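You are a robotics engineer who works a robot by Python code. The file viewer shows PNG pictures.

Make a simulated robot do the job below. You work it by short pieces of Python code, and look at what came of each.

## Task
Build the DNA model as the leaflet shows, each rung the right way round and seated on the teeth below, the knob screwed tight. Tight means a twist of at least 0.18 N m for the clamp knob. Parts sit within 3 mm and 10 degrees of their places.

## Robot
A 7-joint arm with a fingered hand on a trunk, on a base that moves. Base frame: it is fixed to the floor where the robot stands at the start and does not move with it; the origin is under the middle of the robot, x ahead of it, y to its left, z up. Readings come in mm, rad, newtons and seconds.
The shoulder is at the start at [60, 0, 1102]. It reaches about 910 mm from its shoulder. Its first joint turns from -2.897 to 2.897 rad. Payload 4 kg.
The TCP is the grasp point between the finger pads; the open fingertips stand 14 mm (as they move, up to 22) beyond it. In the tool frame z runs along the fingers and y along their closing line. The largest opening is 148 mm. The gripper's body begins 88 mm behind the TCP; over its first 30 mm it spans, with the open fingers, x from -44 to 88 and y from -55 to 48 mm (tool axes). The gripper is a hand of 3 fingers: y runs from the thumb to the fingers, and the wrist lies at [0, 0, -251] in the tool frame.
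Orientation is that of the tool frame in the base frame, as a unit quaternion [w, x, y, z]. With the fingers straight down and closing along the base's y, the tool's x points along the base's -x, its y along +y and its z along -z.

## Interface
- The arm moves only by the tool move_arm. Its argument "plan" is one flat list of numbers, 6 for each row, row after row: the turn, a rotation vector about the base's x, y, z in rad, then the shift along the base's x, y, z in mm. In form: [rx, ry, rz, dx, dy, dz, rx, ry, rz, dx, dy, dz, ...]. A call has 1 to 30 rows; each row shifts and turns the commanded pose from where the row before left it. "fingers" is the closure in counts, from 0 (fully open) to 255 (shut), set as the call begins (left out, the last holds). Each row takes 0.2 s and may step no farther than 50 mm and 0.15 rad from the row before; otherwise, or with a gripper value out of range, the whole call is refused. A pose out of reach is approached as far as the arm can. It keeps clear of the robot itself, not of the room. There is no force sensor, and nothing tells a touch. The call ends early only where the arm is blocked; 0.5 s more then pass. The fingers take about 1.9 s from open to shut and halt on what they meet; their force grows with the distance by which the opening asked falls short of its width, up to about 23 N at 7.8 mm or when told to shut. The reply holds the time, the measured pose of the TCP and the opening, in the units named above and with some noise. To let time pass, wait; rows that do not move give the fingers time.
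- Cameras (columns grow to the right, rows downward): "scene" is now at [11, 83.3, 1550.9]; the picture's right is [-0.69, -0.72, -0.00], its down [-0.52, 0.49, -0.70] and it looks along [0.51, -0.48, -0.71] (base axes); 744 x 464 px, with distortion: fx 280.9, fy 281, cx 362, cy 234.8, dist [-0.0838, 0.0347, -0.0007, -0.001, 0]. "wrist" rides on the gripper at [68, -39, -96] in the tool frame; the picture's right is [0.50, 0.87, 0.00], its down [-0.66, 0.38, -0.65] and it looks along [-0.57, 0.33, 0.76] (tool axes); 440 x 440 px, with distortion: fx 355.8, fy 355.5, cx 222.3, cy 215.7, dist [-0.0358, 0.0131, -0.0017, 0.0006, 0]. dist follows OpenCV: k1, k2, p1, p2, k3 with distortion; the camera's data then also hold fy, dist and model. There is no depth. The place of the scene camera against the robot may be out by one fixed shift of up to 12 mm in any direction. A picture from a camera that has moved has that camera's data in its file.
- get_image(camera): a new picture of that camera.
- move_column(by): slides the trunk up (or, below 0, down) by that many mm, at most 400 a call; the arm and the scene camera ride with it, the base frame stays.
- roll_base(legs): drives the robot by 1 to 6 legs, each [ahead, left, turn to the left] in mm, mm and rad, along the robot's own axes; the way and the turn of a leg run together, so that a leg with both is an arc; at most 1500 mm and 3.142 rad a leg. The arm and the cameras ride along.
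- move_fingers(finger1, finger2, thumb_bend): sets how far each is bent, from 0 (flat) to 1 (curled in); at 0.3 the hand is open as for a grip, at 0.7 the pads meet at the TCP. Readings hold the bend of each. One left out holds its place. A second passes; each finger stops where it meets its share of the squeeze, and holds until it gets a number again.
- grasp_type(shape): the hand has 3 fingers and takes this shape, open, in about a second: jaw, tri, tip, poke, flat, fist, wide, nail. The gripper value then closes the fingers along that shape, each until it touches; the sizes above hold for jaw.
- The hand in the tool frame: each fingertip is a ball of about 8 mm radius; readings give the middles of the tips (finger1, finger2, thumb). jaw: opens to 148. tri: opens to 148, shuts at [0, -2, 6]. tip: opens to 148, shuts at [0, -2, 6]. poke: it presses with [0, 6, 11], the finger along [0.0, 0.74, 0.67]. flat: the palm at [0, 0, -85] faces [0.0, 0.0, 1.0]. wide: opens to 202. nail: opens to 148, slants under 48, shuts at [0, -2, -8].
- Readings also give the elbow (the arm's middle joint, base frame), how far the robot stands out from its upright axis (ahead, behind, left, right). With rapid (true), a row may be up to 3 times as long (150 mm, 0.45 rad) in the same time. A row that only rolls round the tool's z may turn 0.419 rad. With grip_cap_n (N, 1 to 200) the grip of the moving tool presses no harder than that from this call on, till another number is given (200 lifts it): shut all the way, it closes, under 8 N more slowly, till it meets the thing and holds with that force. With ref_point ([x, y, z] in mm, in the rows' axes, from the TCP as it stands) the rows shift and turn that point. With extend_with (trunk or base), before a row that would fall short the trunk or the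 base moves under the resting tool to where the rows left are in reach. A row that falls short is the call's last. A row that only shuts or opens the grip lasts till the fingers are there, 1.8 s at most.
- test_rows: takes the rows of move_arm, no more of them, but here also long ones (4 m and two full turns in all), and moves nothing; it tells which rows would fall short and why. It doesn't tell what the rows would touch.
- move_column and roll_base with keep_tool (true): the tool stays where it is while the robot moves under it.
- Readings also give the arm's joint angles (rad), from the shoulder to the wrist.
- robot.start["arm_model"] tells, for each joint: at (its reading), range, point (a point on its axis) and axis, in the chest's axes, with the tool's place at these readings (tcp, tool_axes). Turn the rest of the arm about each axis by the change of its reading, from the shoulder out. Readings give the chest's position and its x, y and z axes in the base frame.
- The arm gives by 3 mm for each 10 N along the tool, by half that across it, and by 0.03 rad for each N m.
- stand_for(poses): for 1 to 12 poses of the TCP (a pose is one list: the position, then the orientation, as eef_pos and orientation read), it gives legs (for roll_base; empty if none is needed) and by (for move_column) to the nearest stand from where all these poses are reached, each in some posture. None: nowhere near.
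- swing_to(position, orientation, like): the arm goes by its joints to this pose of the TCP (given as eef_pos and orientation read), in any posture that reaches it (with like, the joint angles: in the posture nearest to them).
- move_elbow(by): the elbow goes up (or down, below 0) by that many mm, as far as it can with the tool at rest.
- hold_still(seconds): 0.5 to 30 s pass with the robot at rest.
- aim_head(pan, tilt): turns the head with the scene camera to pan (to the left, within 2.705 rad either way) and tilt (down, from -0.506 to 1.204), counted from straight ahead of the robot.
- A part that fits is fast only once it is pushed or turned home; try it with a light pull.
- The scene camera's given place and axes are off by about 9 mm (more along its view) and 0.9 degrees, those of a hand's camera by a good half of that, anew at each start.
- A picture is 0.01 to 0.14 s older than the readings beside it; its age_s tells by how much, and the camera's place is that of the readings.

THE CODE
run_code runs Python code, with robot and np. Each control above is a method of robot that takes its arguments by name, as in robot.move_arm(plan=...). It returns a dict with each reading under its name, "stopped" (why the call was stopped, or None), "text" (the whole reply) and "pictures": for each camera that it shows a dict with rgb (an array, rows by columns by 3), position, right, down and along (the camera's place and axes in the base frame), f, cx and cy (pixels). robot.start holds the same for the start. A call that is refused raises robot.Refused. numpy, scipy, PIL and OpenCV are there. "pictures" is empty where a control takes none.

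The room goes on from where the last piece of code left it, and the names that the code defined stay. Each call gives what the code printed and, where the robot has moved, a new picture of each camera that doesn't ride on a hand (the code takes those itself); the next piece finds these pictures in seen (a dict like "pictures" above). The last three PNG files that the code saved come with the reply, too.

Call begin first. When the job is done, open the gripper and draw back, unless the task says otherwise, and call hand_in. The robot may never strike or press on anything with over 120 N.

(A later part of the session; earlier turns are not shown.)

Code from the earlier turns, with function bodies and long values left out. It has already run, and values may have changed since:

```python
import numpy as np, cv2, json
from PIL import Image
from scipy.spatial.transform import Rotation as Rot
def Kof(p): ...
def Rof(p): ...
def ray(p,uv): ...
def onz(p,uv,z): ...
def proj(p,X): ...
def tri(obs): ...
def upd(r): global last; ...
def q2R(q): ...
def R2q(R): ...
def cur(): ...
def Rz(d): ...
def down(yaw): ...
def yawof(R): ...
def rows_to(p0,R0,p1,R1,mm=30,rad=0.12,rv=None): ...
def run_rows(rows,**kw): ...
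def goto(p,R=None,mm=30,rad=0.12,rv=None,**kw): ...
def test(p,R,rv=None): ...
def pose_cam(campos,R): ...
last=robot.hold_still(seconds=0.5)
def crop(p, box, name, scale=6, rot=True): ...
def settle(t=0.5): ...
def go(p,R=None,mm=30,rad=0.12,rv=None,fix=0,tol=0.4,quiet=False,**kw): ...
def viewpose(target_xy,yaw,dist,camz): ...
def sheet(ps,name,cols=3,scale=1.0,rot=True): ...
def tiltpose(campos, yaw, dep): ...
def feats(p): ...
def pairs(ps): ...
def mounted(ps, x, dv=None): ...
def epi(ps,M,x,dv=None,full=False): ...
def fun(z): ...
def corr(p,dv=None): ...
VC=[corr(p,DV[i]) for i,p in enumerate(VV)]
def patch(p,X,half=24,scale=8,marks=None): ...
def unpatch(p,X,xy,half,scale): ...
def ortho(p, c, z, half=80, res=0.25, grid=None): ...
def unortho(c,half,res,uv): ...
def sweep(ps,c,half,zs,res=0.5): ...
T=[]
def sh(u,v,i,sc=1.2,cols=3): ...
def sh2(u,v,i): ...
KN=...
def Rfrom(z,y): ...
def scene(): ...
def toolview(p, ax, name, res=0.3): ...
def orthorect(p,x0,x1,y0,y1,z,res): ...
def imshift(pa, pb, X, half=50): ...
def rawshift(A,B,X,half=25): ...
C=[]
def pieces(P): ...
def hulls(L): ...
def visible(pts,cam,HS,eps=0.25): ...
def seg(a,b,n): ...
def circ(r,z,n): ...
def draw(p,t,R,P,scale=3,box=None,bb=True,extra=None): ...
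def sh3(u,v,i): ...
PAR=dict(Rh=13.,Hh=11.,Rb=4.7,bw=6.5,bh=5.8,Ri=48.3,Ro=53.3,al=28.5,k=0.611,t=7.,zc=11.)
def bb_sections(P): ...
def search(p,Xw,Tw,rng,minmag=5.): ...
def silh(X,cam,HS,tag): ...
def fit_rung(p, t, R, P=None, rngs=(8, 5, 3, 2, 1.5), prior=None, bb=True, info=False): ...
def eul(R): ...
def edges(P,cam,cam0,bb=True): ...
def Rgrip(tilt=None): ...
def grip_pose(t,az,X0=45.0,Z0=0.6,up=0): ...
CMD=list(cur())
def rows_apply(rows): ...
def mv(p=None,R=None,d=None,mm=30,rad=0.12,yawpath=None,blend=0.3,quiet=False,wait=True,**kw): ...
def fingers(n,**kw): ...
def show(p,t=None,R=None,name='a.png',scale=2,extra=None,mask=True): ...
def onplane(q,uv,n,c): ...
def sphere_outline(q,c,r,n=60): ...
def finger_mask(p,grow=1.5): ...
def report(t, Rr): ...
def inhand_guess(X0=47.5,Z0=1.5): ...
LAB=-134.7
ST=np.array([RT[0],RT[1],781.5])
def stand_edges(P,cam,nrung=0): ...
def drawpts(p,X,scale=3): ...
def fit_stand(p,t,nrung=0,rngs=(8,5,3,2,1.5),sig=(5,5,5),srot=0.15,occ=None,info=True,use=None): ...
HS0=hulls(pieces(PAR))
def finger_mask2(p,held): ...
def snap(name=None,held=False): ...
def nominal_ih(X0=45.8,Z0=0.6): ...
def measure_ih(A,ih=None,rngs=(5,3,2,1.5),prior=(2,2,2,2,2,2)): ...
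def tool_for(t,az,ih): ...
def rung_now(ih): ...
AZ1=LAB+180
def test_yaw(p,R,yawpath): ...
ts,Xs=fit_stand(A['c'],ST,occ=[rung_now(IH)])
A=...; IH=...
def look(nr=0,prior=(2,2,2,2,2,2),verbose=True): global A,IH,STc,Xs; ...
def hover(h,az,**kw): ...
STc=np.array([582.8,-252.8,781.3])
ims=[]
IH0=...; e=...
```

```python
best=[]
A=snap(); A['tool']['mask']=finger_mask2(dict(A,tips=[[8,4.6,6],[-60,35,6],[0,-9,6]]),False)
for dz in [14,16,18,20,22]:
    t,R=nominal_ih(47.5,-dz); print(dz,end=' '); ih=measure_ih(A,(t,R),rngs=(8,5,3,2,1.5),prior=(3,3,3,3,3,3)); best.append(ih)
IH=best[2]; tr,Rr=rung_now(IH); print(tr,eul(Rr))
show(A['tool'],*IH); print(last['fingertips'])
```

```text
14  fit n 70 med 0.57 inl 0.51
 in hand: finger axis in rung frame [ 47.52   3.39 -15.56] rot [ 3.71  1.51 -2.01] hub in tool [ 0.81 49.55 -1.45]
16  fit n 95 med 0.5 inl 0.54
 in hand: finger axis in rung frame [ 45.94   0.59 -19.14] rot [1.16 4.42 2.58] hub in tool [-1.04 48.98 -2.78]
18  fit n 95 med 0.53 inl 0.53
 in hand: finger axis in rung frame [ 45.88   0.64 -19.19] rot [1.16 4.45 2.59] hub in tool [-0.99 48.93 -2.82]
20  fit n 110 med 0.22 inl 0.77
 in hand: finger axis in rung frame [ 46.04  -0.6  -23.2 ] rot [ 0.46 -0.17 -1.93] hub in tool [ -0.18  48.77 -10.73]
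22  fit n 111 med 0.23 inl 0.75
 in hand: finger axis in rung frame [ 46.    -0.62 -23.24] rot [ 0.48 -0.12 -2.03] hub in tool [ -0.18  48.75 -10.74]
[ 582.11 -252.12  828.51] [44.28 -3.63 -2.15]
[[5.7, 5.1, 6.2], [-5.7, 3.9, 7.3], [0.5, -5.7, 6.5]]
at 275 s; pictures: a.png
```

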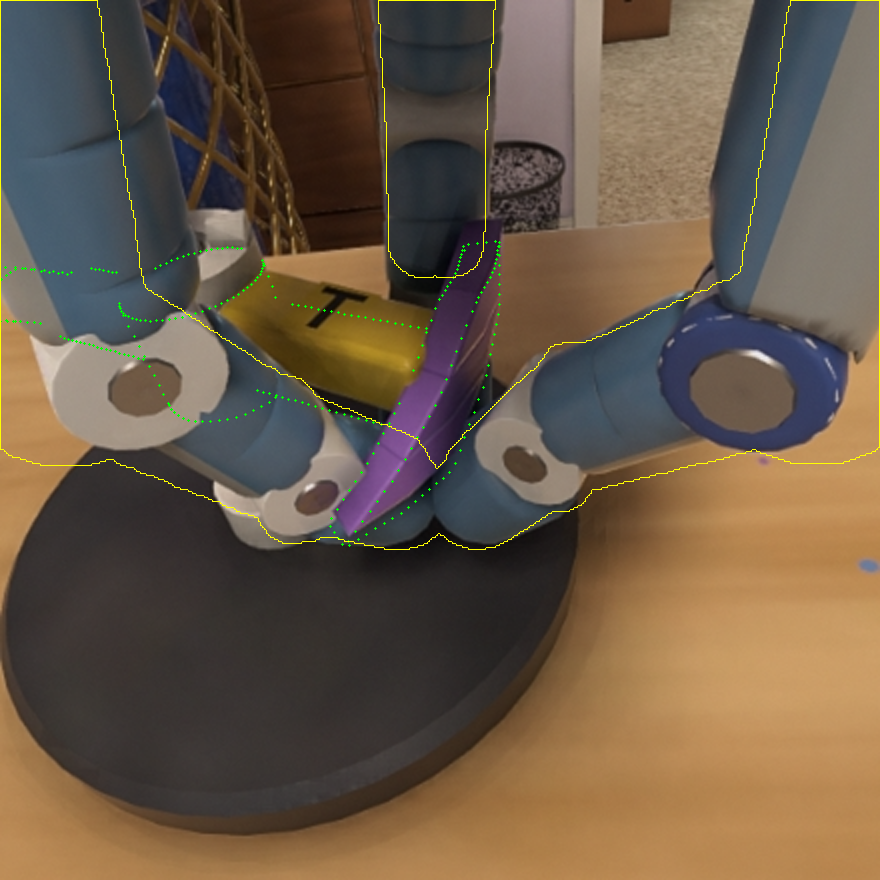

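```python
mv(d=[0,0,-17],mm=4,blend=0)
ims=[show(snap(),name=None,mask=False)]
for n_ in [240,225,204]:
    fingers(n_); ims.append(show(snap(),name=None,mask=False))
sheet(ims,'a.png',2,0.85,rot=False)
```

```text
at [ 616.1 -216.8  801.8] err [-0.4   1.94  0.61] rot [-0.01 -0.4   0.19] q [-0.808, 1.045, -0.138, 1.269, 0.084, 0.977, 2.735] open 0.1
fingers 240 9.6 [[11.0, 7.1, 5.9], [-10.7, 6.0, 6.2], [-0.1, -12.3, 5.8]]
fingers 225 17.1 [[14.4, 9.0, 6.1], [-15.0, 8.3, 6.0], [-0.5, -15.5, 6.4]]
fingers 204 29.7 [[19.5, 12.3, 7.5], [-18.8, 11.3, 6.2], [0.6, -23.3, 5.7]]
at 281 s; pictures: scene, a.png
```

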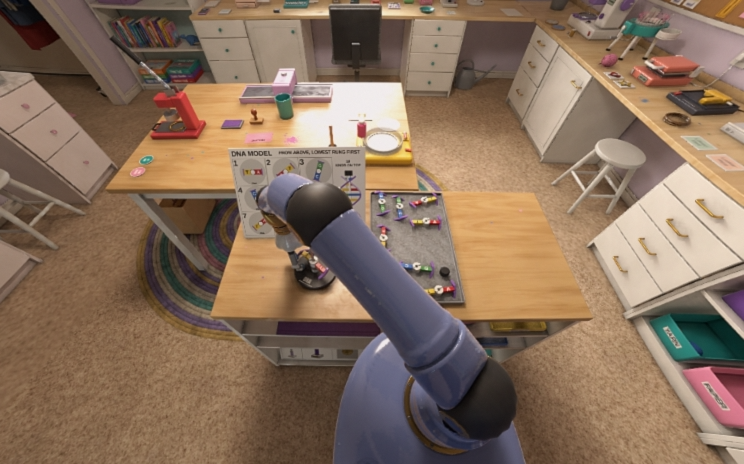

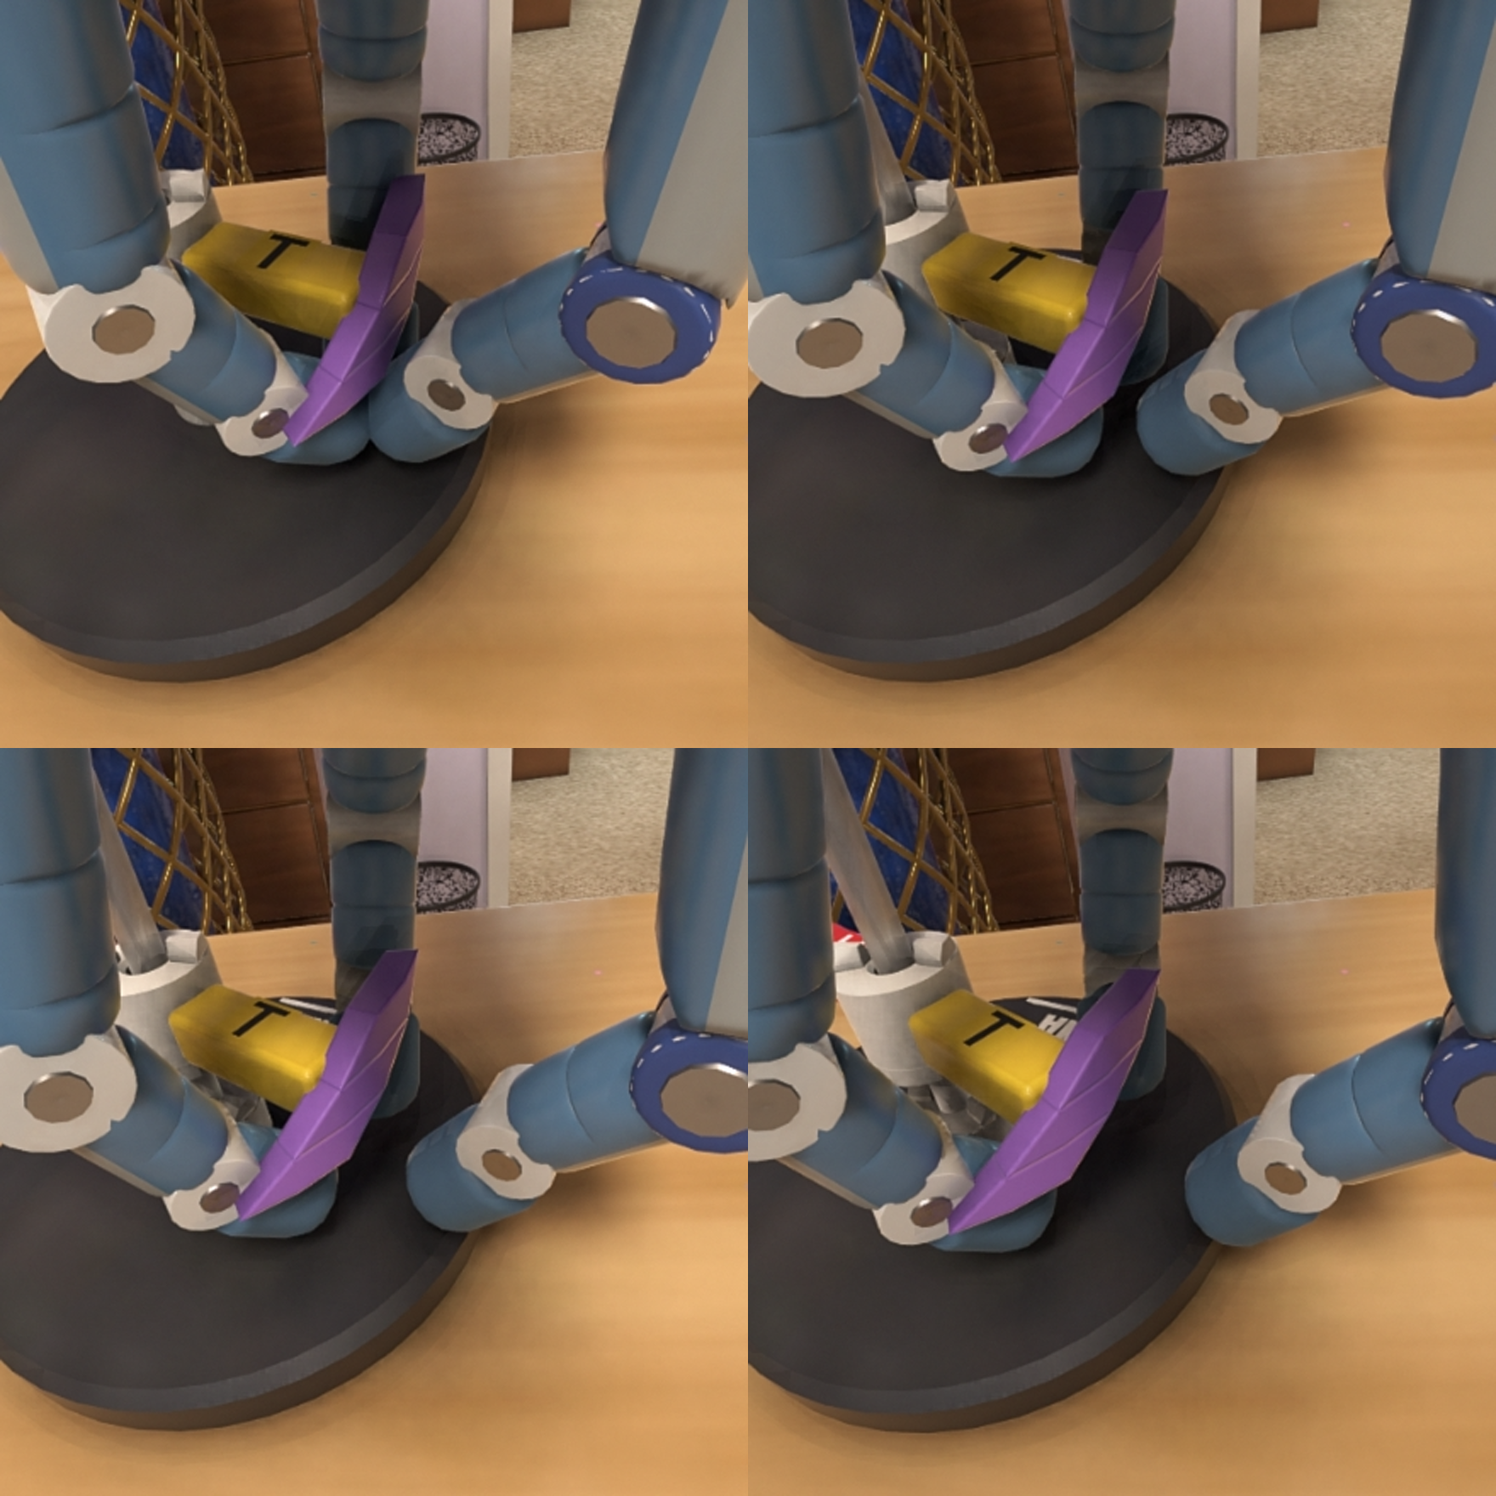

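```python
def multifit(p,cands,prior=(3,3,5,3,3,3),rngs=(8,5,3,2,1.5)):
    best=None
    for t,R in cands:
        t1,R1=fit_rung(p,t,R,prior=prior,rngs=rngs)
        cam=R1.inv().apply(p['position']-t1); X,Tn,tag=edges(PAR,cam,cam); v=visible(X,cam,HS0); X,Tn=X[v],Tn[v]
        q,nn,ok,mag=search(p,t1+R1.apply(X),R1.apply(Tn),1.5); e=((proj(p,t1+R1.apply(X))-q)*nn).sum(1)
        sc=(ok&(abs(e)<0.6)).sum()
        if best is None or sc>best[0]: best=(sc,ok.sum(),t1,R1)
    print(' best',best[0],'of',best[1],best[2],eul(best[3])); return best[2],best[3]
A=snap(); A['c']['mask']=finger_mask2(dict(A,tips=[A['tips'][0],[-90,50,6],A['tips'][2]]),False)
tr,Rr=multifit(A['c'],[(np.array([582.5,-252.8,z]),Rz(AZ1+da)) for z in(813,818) for da in(-14,-7,0,7)])
report(tr,Rr); show(A['c'],tr,Rr)
```

```text
best 143 of 184 [ 583.3  -253.23  818.91] [30.51 -0.45 -0.87]
 rung [ 583.3  -253.23  818.91] [30.51 -0.45 -0.87] hand in rung frame [ 45.02  13.03 -23.81] rot [14.77  1.07  1.32]
at 281 s; pictures: a.png
```

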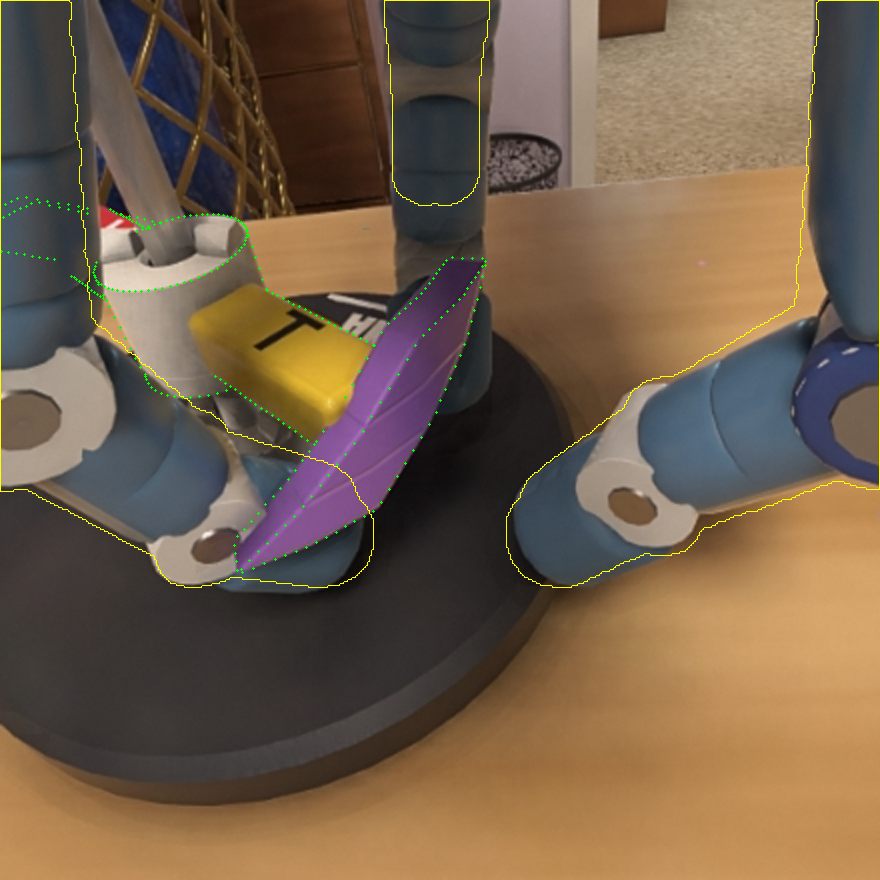

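```python
def orbit(deg,c,dz=0,**kw):
    c=np.array([c[0],c[1],0.]); n=int(np.ceil(abs(deg)/2.5)); rows=[]; p=CMD[0].copy()
    for i in range(n):
        p2=c+Rz(deg/n).apply(p-c)+[0,0,dz/n]; rows.append([0,0,np.radians(deg/n),*(p2-p)]); p=p2
    run_rows(rows,**kw); rows_apply(rows); settle(); print('orbit',cur()[0]-CMD[0],yawof(cur()[1]),last['joint angles'])
orbit(8,STc)
ims=[show(snap(),name=None,mask=False)]
u=np.r_[(STc-CMD[0])[:2],0]; u/=np.linalg.norm(u)
mv(d=u*4,mm=1.5,blend=0); settle(0.5)
A=snap(); A['c']['mask']=finger_mask2(dict(A,tips=[A['tips'][0],[-90,50,6],A['tips'][2]]),False)
tr,Rr=multifit(A['c'],[(np.array([582.5,-252.8,z]),Rz(AZ1+da)) for z in(804,810,817) for da in(-7,0,7)])
report(tr,Rr); ims.append(show(A['c'],tr,Rr,None))
sheet(ims,'a.png',2,0.85,rot=False)
```

```text
orbit [-1.81  1.35 -0.89] 143.0570148944521 [-0.822, 1.035, -0.122, 1.293, 0.045, 0.956, 2.646]
at [ 609.6 -217.4  800.6] err [ 0.51  0.13 -0.59] rot [-0.13 -0.49 -0.08] q [-0.819, 1.026, -0.122, 1.312, 0.044, 0.944, 2.639] open 30.1
 best 158 of 219 [ 581.8  -252.45  819.02] [34.85 -0.2  -1.44]
 rung [ 581.8  -252.45  819.02] [34.85 -0.2  -1.44] hand in rung frame [ 41.38  13.41 -23.57] rot [18.44  0.59  1.79]
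at 285 s; pictures: scene, a.png
```

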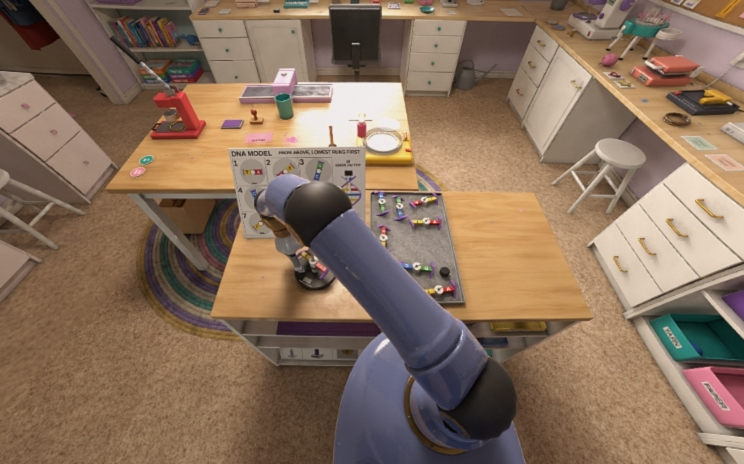

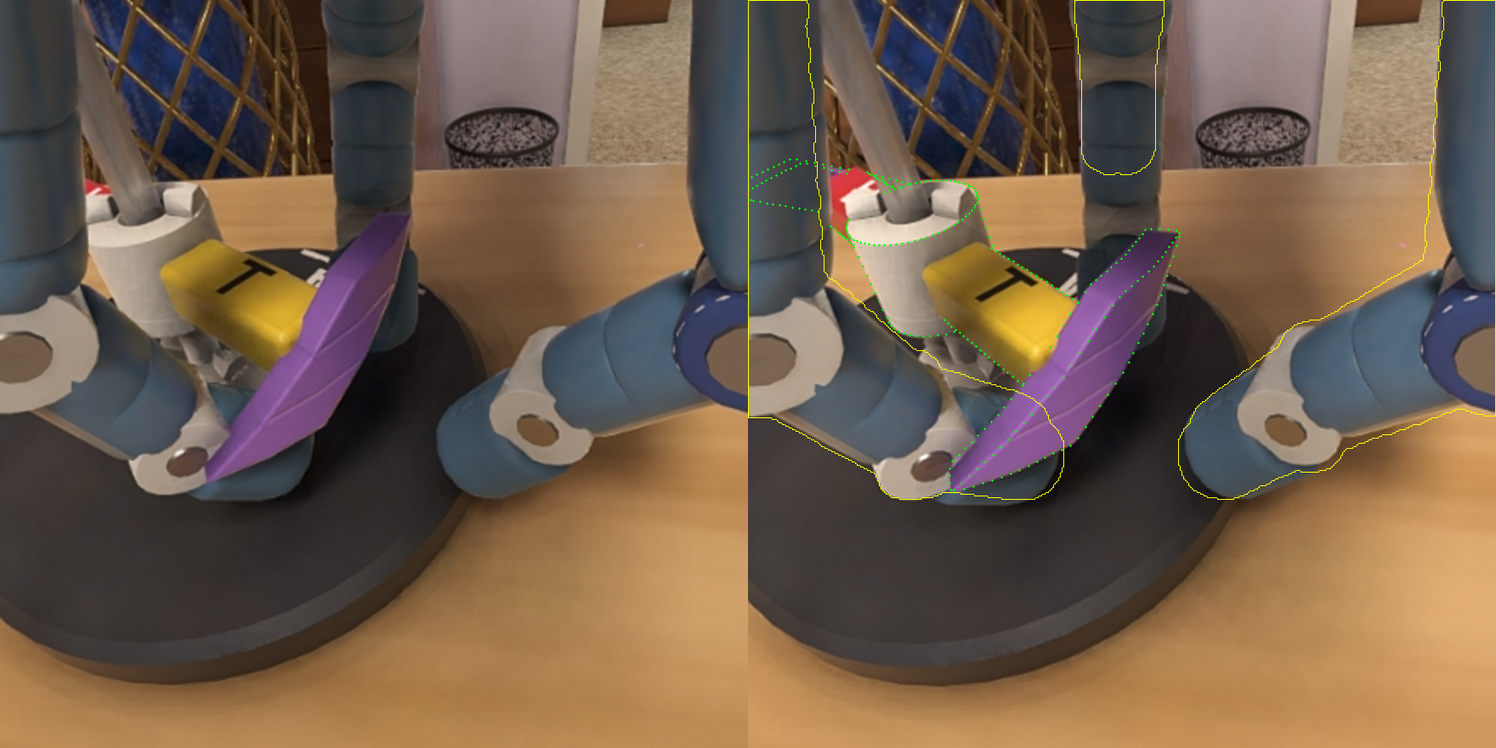

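```python
def lean(deg,az,**kw):
    ax=Rz(az).apply([0,1,0]); c=CMD[0]+CMD[1].apply([0,0,6]); Q=Rot.from_rotvec(ax*np.radians(deg))
    mv(c+Q.apply(CMD[0]-c),Q*CMD[1],rad=0.02,blend=0,**kw)
def lookrung(zs,azs,name='a.png',prior=(3,3,5,3,3,3)):
    global A,tr,Rr
    A=snap(); A['c']['mask']=finger_mask2(dict(A,tips=[A['tips'][0],[-90,50,6],A['tips'][2]]),False)
    tr,Rr=multifit(A['c'],[(np.array([STc[0],STc[1],z]),Rz(a)) for z in zs for a in azs],prior=prior)
    report(tr,Rr); return show(A['c'],tr,Rr,name)
STc=np.array([582.4,-252.8,781.3])
mv(d=Rz(191).apply([5,0,0]),mm=1.5,blend=0); settle(0.5)
lookrung((804,810,817),(32,39,46));
```

```text
at [ 603.6 -218.7  801.6] err [-0.58 -0.22  0.41] rot [-0.09 -0.38  0.02] q [-0.822, 1.012, -0.124, 1.34, 0.044, 0.93, 2.639] open 30.1
 best 200 of 229 [ 580.86 -252.59  801.64] [46.89 -0.03 -0.1 ]
 rung [ 580.86 -252.59  801.64] [46.89 -0.03 -0.1 ] hand in rung frame [39.91  6.23 -6.39] rot [6.37 0.88 0.47]
at 287 s; pictures: scene, a.png
```

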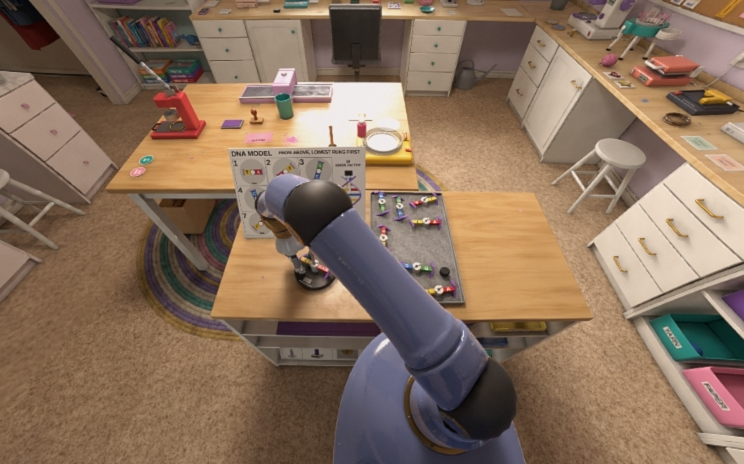

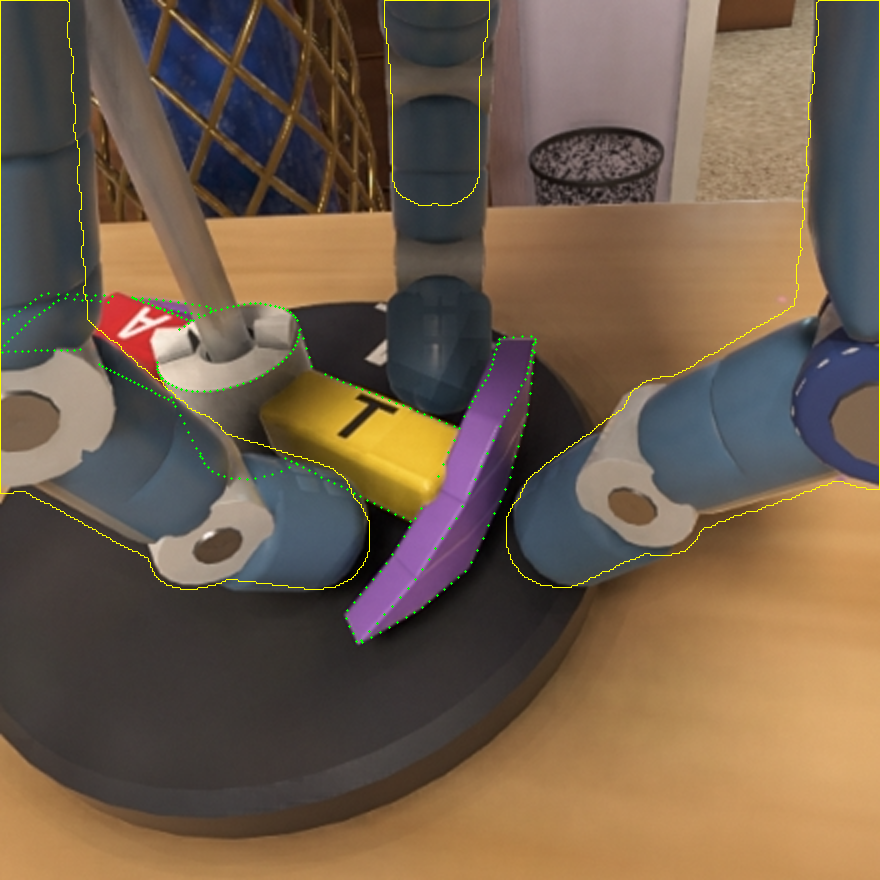

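```python
P,R=grip_pose(tr,eul(Rr)[0],X0=43.0,Z0=-5); mv(P,R,mm=2,rad=0.04,blend=0)
mv(d=[0,0,28],mm=5)
mv(d=Rz(45).apply([15,0,40]),mm=10)
mv(d=[0,0,200],mm=25)
fingers(0)
P,R=viewpose(ST[:2],-70,215,1165); mv(P,R,yawpath=155,mm=25)
P,R=viewpose(ST[:2],-70,200,965); mv(P,R,mm=25)
A=snap(); STv,Xs=fit_stand(A['c'],ST,nrung=1,occ=[(ST+[0,0,22.6],Rz(LAB))])
tr,Rr=fit_rung(A['c'],STv+[0,0,22.6],Rz(LAB),prior=[.5,.5,5,1,1,3],info=True); print(tr-STv,eul(Rr))
crop(A,(110,90,330,260),'a.png',6)
```

```text
at [ 611.7 -218.7  802.7] err [0.89 1.88 0.12] rot [-0.04 -0.06  0.06] q [-0.815, 1.018, -0.14, 1.321, 0.082, 0.937, 2.712] open 29.4
at [ 611.  -219.5  829.9] err [ 0.19  1.08 -0.68] rot [-0.04 -0.06  0.06] q [-0.82, 0.967, -0.147, 1.328, 0.082, 0.983, 2.71] open 29.4
at [ 620.6 -208.4  872. ] err [-0.88  1.25  1.62] rot [-0.03 -0.04  0.04] q [-0.829, 0.932, -0.155, 1.25, 0.08, 1.096, 2.719] open 29.4
at [ 619.9 -207.5 1070. ] err [-1.31  1.78 -0.86] rot [-0.02 -0.03  0.03] q [-0.817, 0.733, -0.15, 0.984, 0.044, 1.557, 2.726] open 29.4
fingers 0 147.2 [[70.6, 41.7, 6.5], [-71.0, 41.1, 5.4], [0.6, -82.5, 5.6]]
at [ 478.6 -164.6 1068.5] err [ 2.16  0.65 -0.5 ] rot [-0.07 -0.09  0.04] q [-0.639, 0.309, 0.374, 1.684, -0.122, 1.169, 0.403] open 147.2
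at [ 487.9 -174.2  870.3] err [-0.02  0.71  1.3 ] rot [-0.07 -0.09  0.04] q [-0.691, 0.625, 0.276, 1.888, -0.265, 0.663, 0.487] open 147.2
 stand top [ 581.48 -252.61 1004.15] tilt [-0.01 -0.07] {'plate': (31, 0.15), 'rod': (2, 0.07)}
 fit n 337 med 0.32 inl 0.73
[-0.37  0.1  22.3 ] [-132.91    0.09    0.01]
at 306 s; pictures: scene, a.png
```

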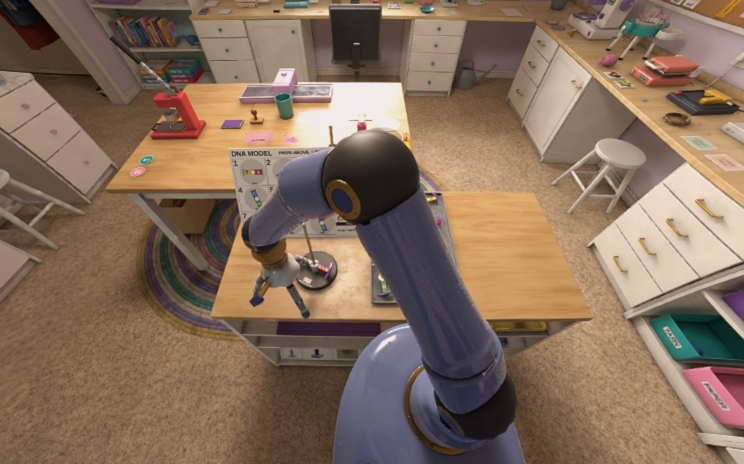

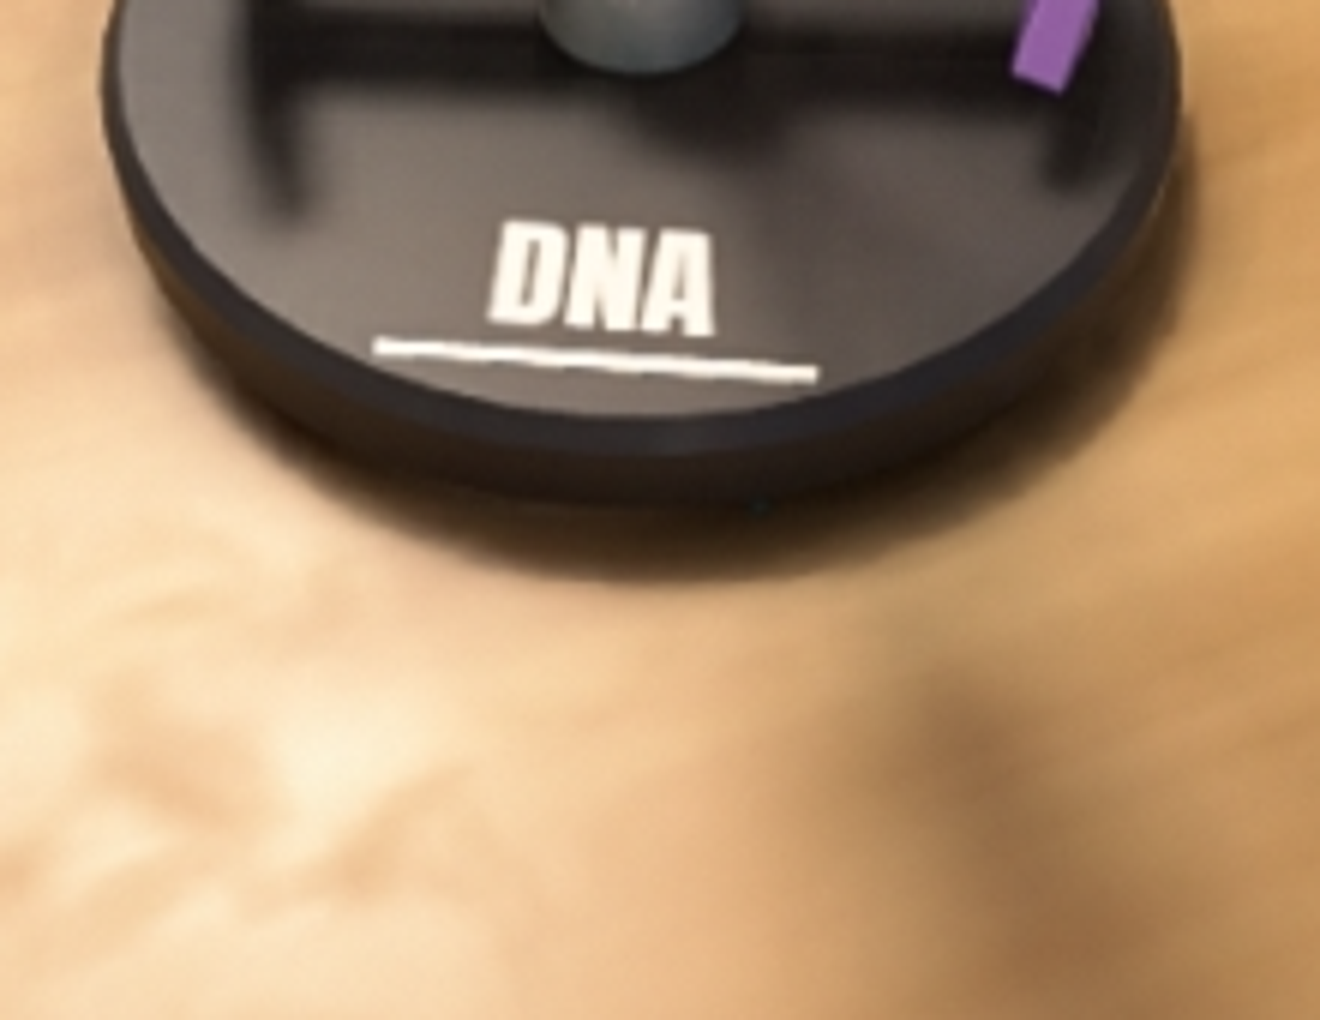

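```python
crop(A,(110,170,330,340),'a.png',6)
```

```text
at 306 s; pictures: a.png
```

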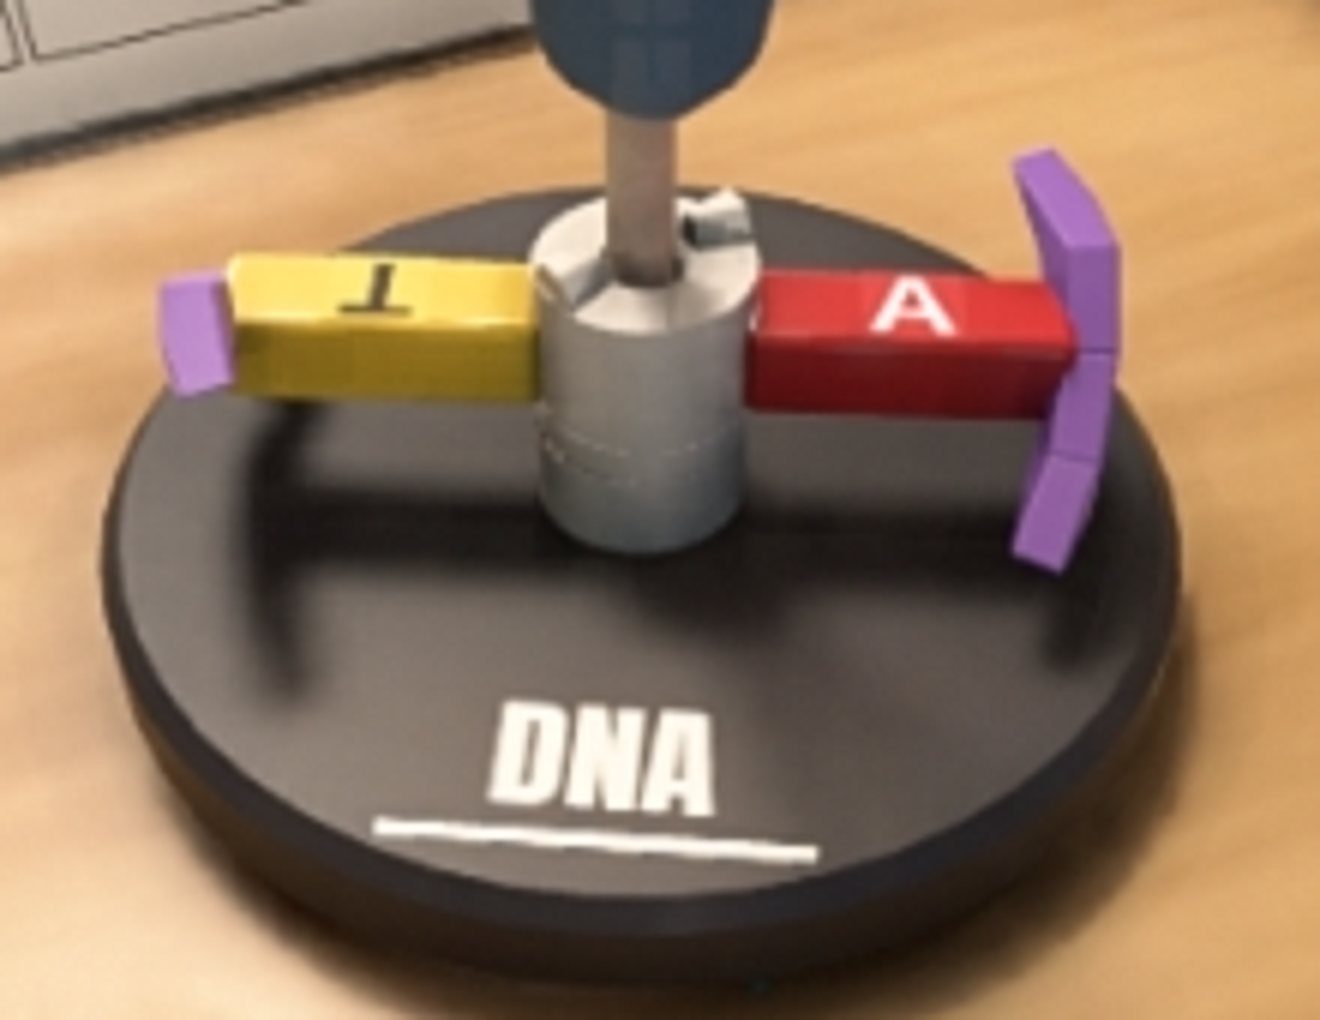

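```python
def label_az(p,st,az0):
    # top-down map in the stand's frame, find the white line
    res=0.15; xs=np.arange(-32,32,res); ys=np.arange(-66,-51,res)
    Xg,Yg=np.meshgrid(xs,ys); W=st+Rz(az0).apply(np.c_[Xg.ravel(),Yg.ravel(),0*Xg.ravel()])
    uv=proj(p,W).reshape(*Xg.shape,2).astype(np.float32)
    g=cv2.remap(p['rgb'],uv[...,0],uv[...,1],cv2.INTER_LINEAR).min(2).astype(float)
    ok=(np.hypot(Xg,Yg)<63.5)&(Yg<-53.5)
    w=np.clip(g-150,0,None)*ok; cols=(abs(xs)<21)&(w.sum(0)>0)
    if cols.sum()<50: return None
    yc=(w*Yg).sum(0)[cols]/w.sum(0)[cols]; k,b=np.polyfit(xs[cols],yc,1)
    xm=(w*Xg).sum()/w.sum()
    return round(az0+np.degrees(np.arctan(k)),2),round(b,1),round(az0+np.degrees(xm/57),2)
print(label_az(A['c'],STv,LAB))
for p in VC[1:]: print(label_az(p,ST,LAB),end=' ')
```

```text
(np.float64(-134.98), np.float64(-57.9), np.float64(-135.88))
(np.float64(-135.05), np.float64(-57.3), np.float64(-135.77)) (np.float64(-135.07), np.float64(-57.2), np.float64(-135.88)) (np.float64(-135.1), np.float64(-57.3), np.float64(-135.72)) (np.float64(-135.11), np.float64(-57.3), np.float64(-136.33)) (np.float64(-134.94), np.float64(-57.4), np.float64(-136.42)) (np.float64(-135.08), np.float64(-57.3), np.float64(-135.64)) (np.float64(-134.96), np.float64(-57.3), np.float64(-135.57)) (np.float64(-135.06), np.float64(-57.4), np.float64(-135.34)) (np.float64(-135.05), np.float64(-57.3), np.float64(-135.52)) (np.float64(-135.1), np.float64(-57.3), np.float64(-135.54)) (np.float64(-135.05), np.float64(-57.3), np.float64(-136.22)) (np.float64(-135.24), np.float64(-57.3), np.float64(-135.74)) (np.float64(-135.22), np.float64(-57.3), np.float64(-136.09))
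at 306 s; pictures: none, as the robot has not moved
```

```python
LAB=-135.05
mv(d=[-30,10,200],mm=25)
RG={'r1':('A',(402,-589),-97),'r2':('G',(495,-558),-120),'r3':('C',(490,-443),-9),'r5':('A',(629,-494),-22),'r6':('A',(653,-663),-111),'r7':('A',(748,-698),94),'r8':('G',(745,-598),-17),'r9':('C',(785,-544),-14)}
RP={}
for k,(L,xy,a) in RG.items():
    out=[]
    for p in [T[0],T[1],T[2],T[3]]+C:
        X=np.array([*xy,775.3]); uv=proj(p,X)[0]
        if (uv<45).any() or (uv>395).any() or (X-p['position'])@p['along']<0: continue
        if 'mask' not in p:
            p['tips']=[[71,41,6],[-71,41,6],[0,-82,6]]; p['mask']=finger_mask(p)
        if p['mask'][int(uv[1]),int(uv[0])]: continue
        t,R=fit_rung(p,X,Rz(a),prior=[.2,.2,10,6,6,0.5],rngs=(8,5,3,2))
        out.append([*t[:2],eul(R)[0]])
    out=np.array(out); m=np.median(out,0); RP[k]=(L,np.array([m[0],m[1],775.3]),m[2]); print(k,L,m,len(out),out.std(0))
# rim: sweep a profile across the left rim and front rim
print('corner FL',tri([(T[0],sh(65,449,0)),(VC[2],(439-(971-528)/1.2,439-355/1.2)),(VC[5],sh(641,842,4))]))
print('corner FR',tri([(T[0],sh(452,462,0)),(T[3],sh2(688,672,0)),(T[4],sh2(1348,378,1)),(T[5],sh2(330,1030,2))]))
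sheet([ortho(p,[385,-560],773,60,0.2,10) for p in (T[0],T[3],T[4],T[5])],'a.png',2,1.1,rot=False)
```

```text
at [ 459.1 -166.6 1068.5] err [ 1.19 -1.9  -0.89] rot [-0.05 -0.07  0.03] q [-0.649, 0.264, 0.377, 1.747, -0.106, 1.15, 0.417] open 147.2
r1 A [ 402.91 -589.5  -100.  ] 2 [0.01 0.7  0.07]
r2 G [ 495.81 -557.27 -115.82] 3 [0.15 0.7  0.06]
r3 C [ 491.31 -443.88   -9.58] 1 [0. 0. 0.]
r5 A [ 628.18 -494.37  -20.56] 6 [0.95 0.75 0.13]
r6 A [ 652.66 -661.67 -107.57] 6 [1.12 0.88 0.07]
r7 A [ 746.78 -697.5    91.26] 4 [1.02 1.06 0.27]
r8 G [ 744.06 -598.27  -16.57] 4 [0.35 0.58 0.03]
r9 C [ 783.55 -543.72  -13.69] 4 [1.25 0.56 0.06]
corner FL (array([ 425.17, -388.98,  769.69]), [array([ 3. , -1.6]), array([-0.5, -0.9]), array([ 2. , -1.7])])
corner FR (array([ 348.28, -647.8 ,  773.7 ]), [array([ 2. , -0.5]), array([ 0.7, -2. ]), array([-1.1,  3.3]), array([ 1.3, -1.3])])
at 309 s; pictures: scene, a.png
```

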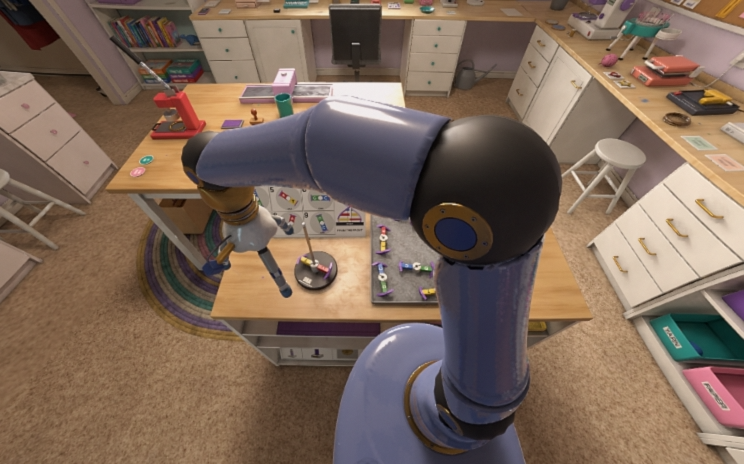

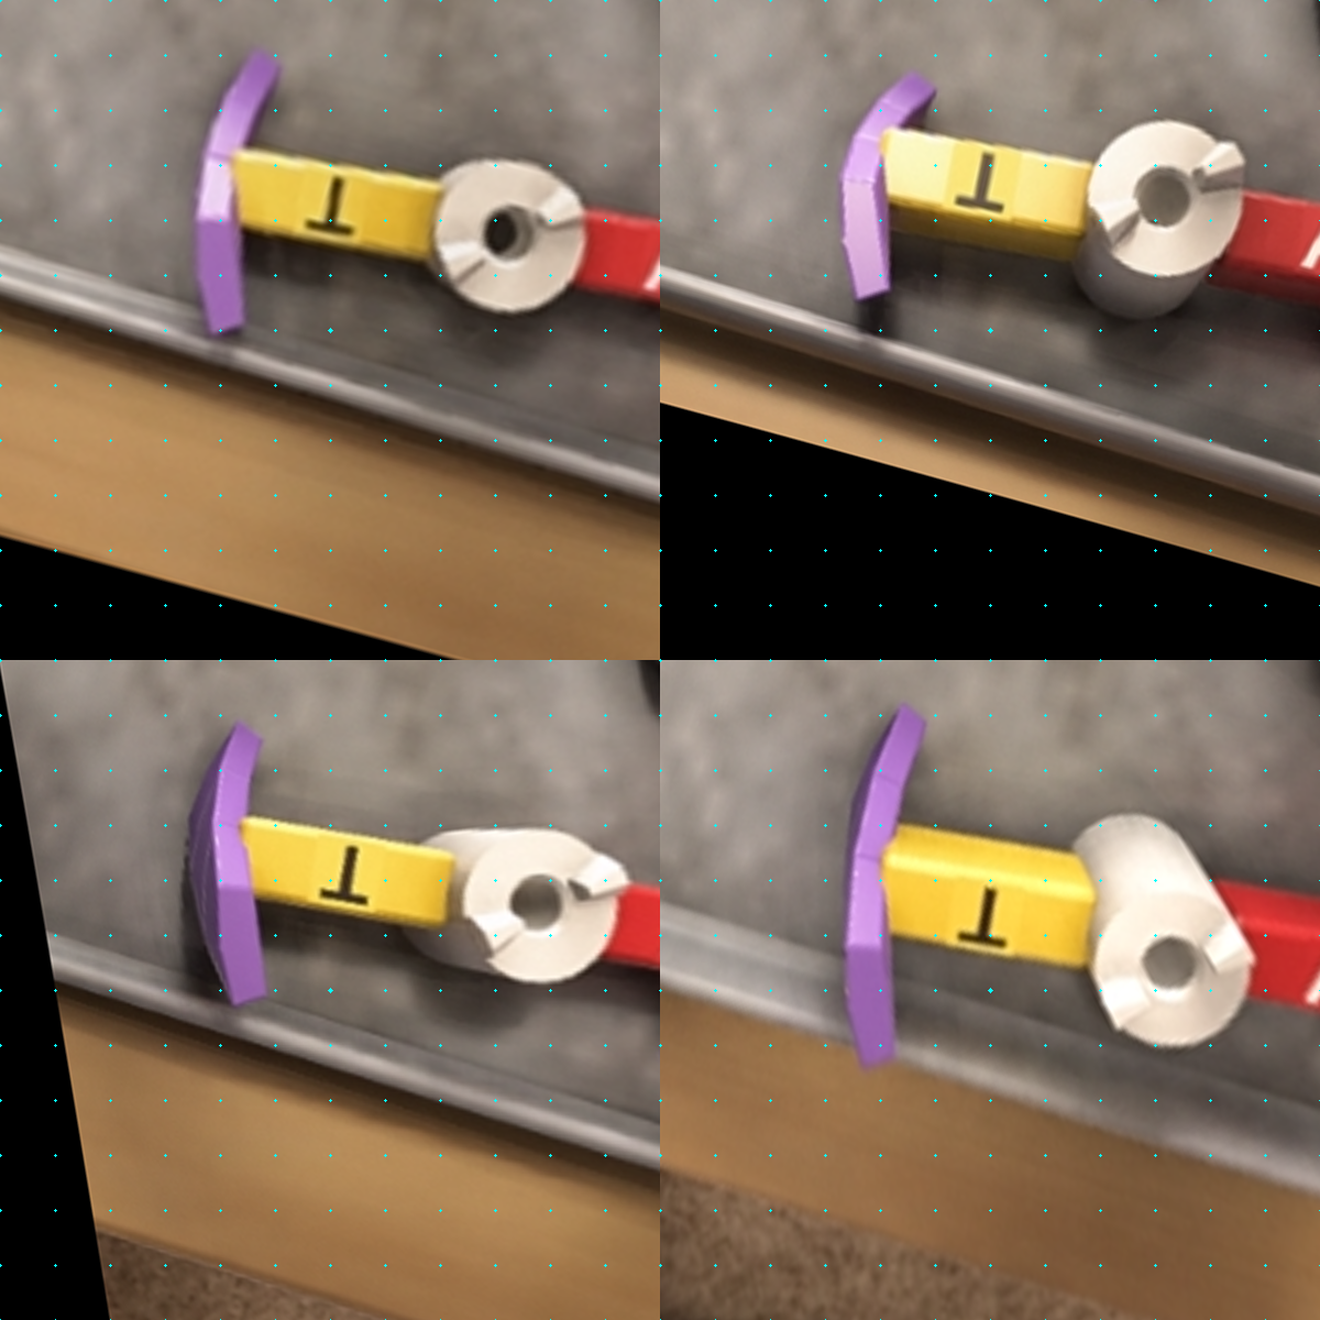

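```python
U=np.array([np.cos(np.radians(-16.9)),np.sin(np.radians(-16.9)),0]); Vv=np.array([-U[1],U[0],0])
def uvmap(p,u0,u1,v0,v1,z,res=0.5):
    Vg,Ug=np.meshgrid(np.arange(v1,v0,-res),np.arange(u1,u0,-res))
    uv=proj(p,Ug.ravel()[:,None]*U+Vg.ravel()[:,None]*Vv+[0,0,z]).reshape(*Ug.shape,2).astype(np.float32)
    im=cv2.remap(p['rgb'],uv[...,0],uv[...,1],cv2.INTER_CUBIC)
    for u in range(int(np.ceil(u0/20)*20),int(u1),20):
        for v in range(int(np.ceil(v0/20)*20),int(v1),20):
            c=(int((v1-v)/res),int((u1-u)/res)); cv2.circle(im,c,1,(0,255,255),-1)
            if u%100==0 and v%100==0: cv2.putText(im,f'{u},{v}',c,0,0.4,(0,255,255))
    return im
Image.fromarray(np.hstack([uvmap(p,500,990,-540,-210,773) for p in (T[0],T[2])])).save('a.png')
```

```text
at 309 s; pictures: a.png
```

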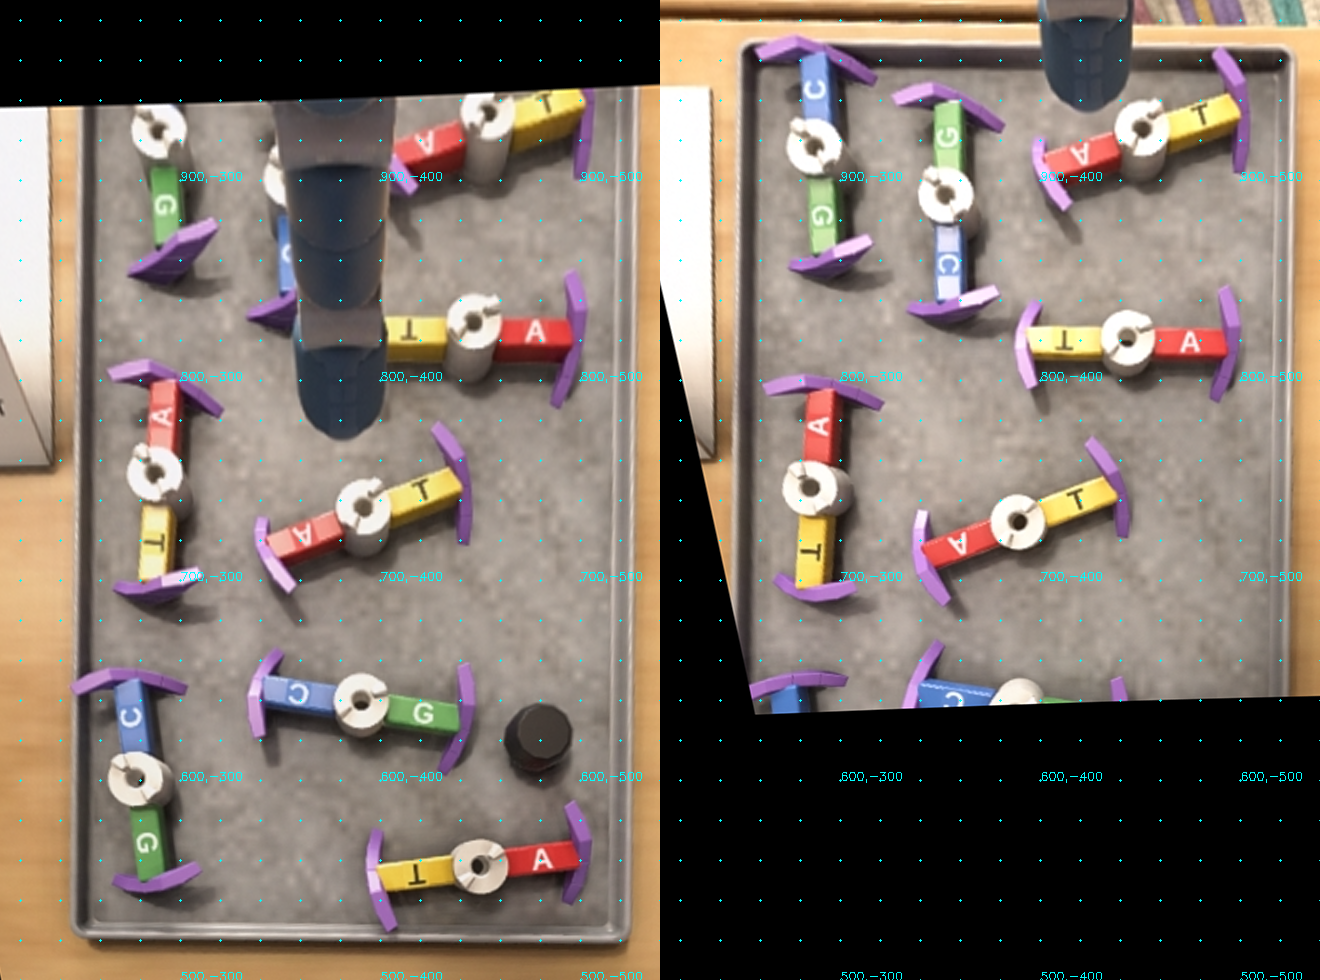

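```python
def hand_spheres(rt=22.7):
    S=[]
    for i,ang in enumerate((30,150,270)):
        u=np.array([np.cos(np.radians(ang)),np.sin(np.radians(ang))]); w=np.array([-u[1],u[0]])
        J=[(rt,6,8,1.5),((rt+15.5,-10) if i<2 else (rt+11.5,-13))+(8,2),(50.7+(rt-22.7)*0.45,-42,8.5,1.5),(37,-88,8,1)]
        for a,b in zip(J[:-1],J[1:]):
            for s in np.linspace(0,1,7):
                r_,z_,rad_,hw=np.array(a)*(1-s)+np.array(b)*s
                for o in(-hw,hw): S.append([*(u*r_+w*o),z_,rad_,i])
    S+= [[0,0,-110,47,3],[0,0,-160,35,3],[0,0,-210,40,3],[0,0,-251,48,3],[72,-41,-103,20,4],[80,-46,-118,20,4]]
    return np.array(S)
def dist_convex(pts,HS): return np.min([ (pts@E[:,:3].T+E[:,3]).max(1) for E in HS],0)
def clearance(P,R,skip=(),rt=22.7):
    S=hand_spheres(rt); W=P+R.apply(S[:,:3]); out={}
    for k,(L,t,a) in RP.items():
        if k in skip: continue
        out[k]=(dist_convex(Rz(-a).apply(W-t),HS0)-S[:,3]).min()
    u,v,z=W@U,W@Vv,W[:,2]; dz=np.clip(z-771.5,0,None)
    vl=-248-3*(u-530)/370
    out['rim']=min((np.hypot(d,dz)-2.5-S[:,3]).min() for d in(v-vl,v-vl+274,u-522,u-967))
    out['knob']=(np.hypot(np.clip(np.hypot(*(W[:,:2]-KN[:2]).T)-15.5,0,None),np.clip(z-787,0,None))-S[:,3]).min()
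    # leaflet wedge: behind the front face, left of its right edge
    out['leaf']=(np.maximum.reduce([-238-v,-((u-755)*0.866-(z-763)*0.5),z-1045])-S[:,3]).min()
    return out
other={'A':'T','T':'A','G':'C','C':'G'}
def table():
    for k,(L,t,a) in RP.items():
        for LL,aa in((L,a),(other[L],a+180)):
            P,R=grip_pose(t,aa,X0=43.5); c=clearance(P,R,(k,)); wr=P+R.apply([0,0,-251])
            print(k,LL,'az',round((aa+180)%360-180),'reach',round(np.hypot(*(wr[:2]-[123,-432]))),{a_:round(float(b),1) for a_,b in c.items() if b<15})
TILT=9.; table()
```

```text
r1 A az -100 reach 358 {'rim': -2.3, 'knob': 4.2}
r1 T az 80 reach 304 {'rim': 1.7}
r2 G az -116 reach 392 {'knob': -8.0}
r2 C az 64 reach 412 {'r3': 11.8}
r3 C az -10 reach 452 {'r2': 8.4, 'r5': 3.9, 'rim': -0.1}
r3 G az 170 reach 286 {'rim': -1.1}
r5 A az -21 reach 591 {'r9': 8.0, 'rim': 10.5, 'leaf': 3.6}
r5 T az 159 reach 428 {'r3': 2.3, 'rim': 7.7}
r6 A az -108 reach 592 {'rim': 1.6}
r6 T az 72 reach 575 {'r7': 10.5, 'r8': 2.7}
r7 A az 91 reach 648 {'r8': -1.9}
r7 T az -89 reach 716 {'rim': -0.7}
r8 G az -17 reach 727 {'r7': 3.7, 'r9': 7.3, 'rim': 1.8}
r8 C az 163 reach 559 {'r6': 9.0, 'r9': -2.2}
r9 C az -14 reach 753 {'r8': -1.1, 'rim': -3.9, 'leaf': -0.1}
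r9 G az 166 reach 586 {'r5': 8.0, 'r8': 5.7, 'rim': 11.2, 'leaf': -4.4}
at 309 s; pictures: none, as the robot has not moved
```

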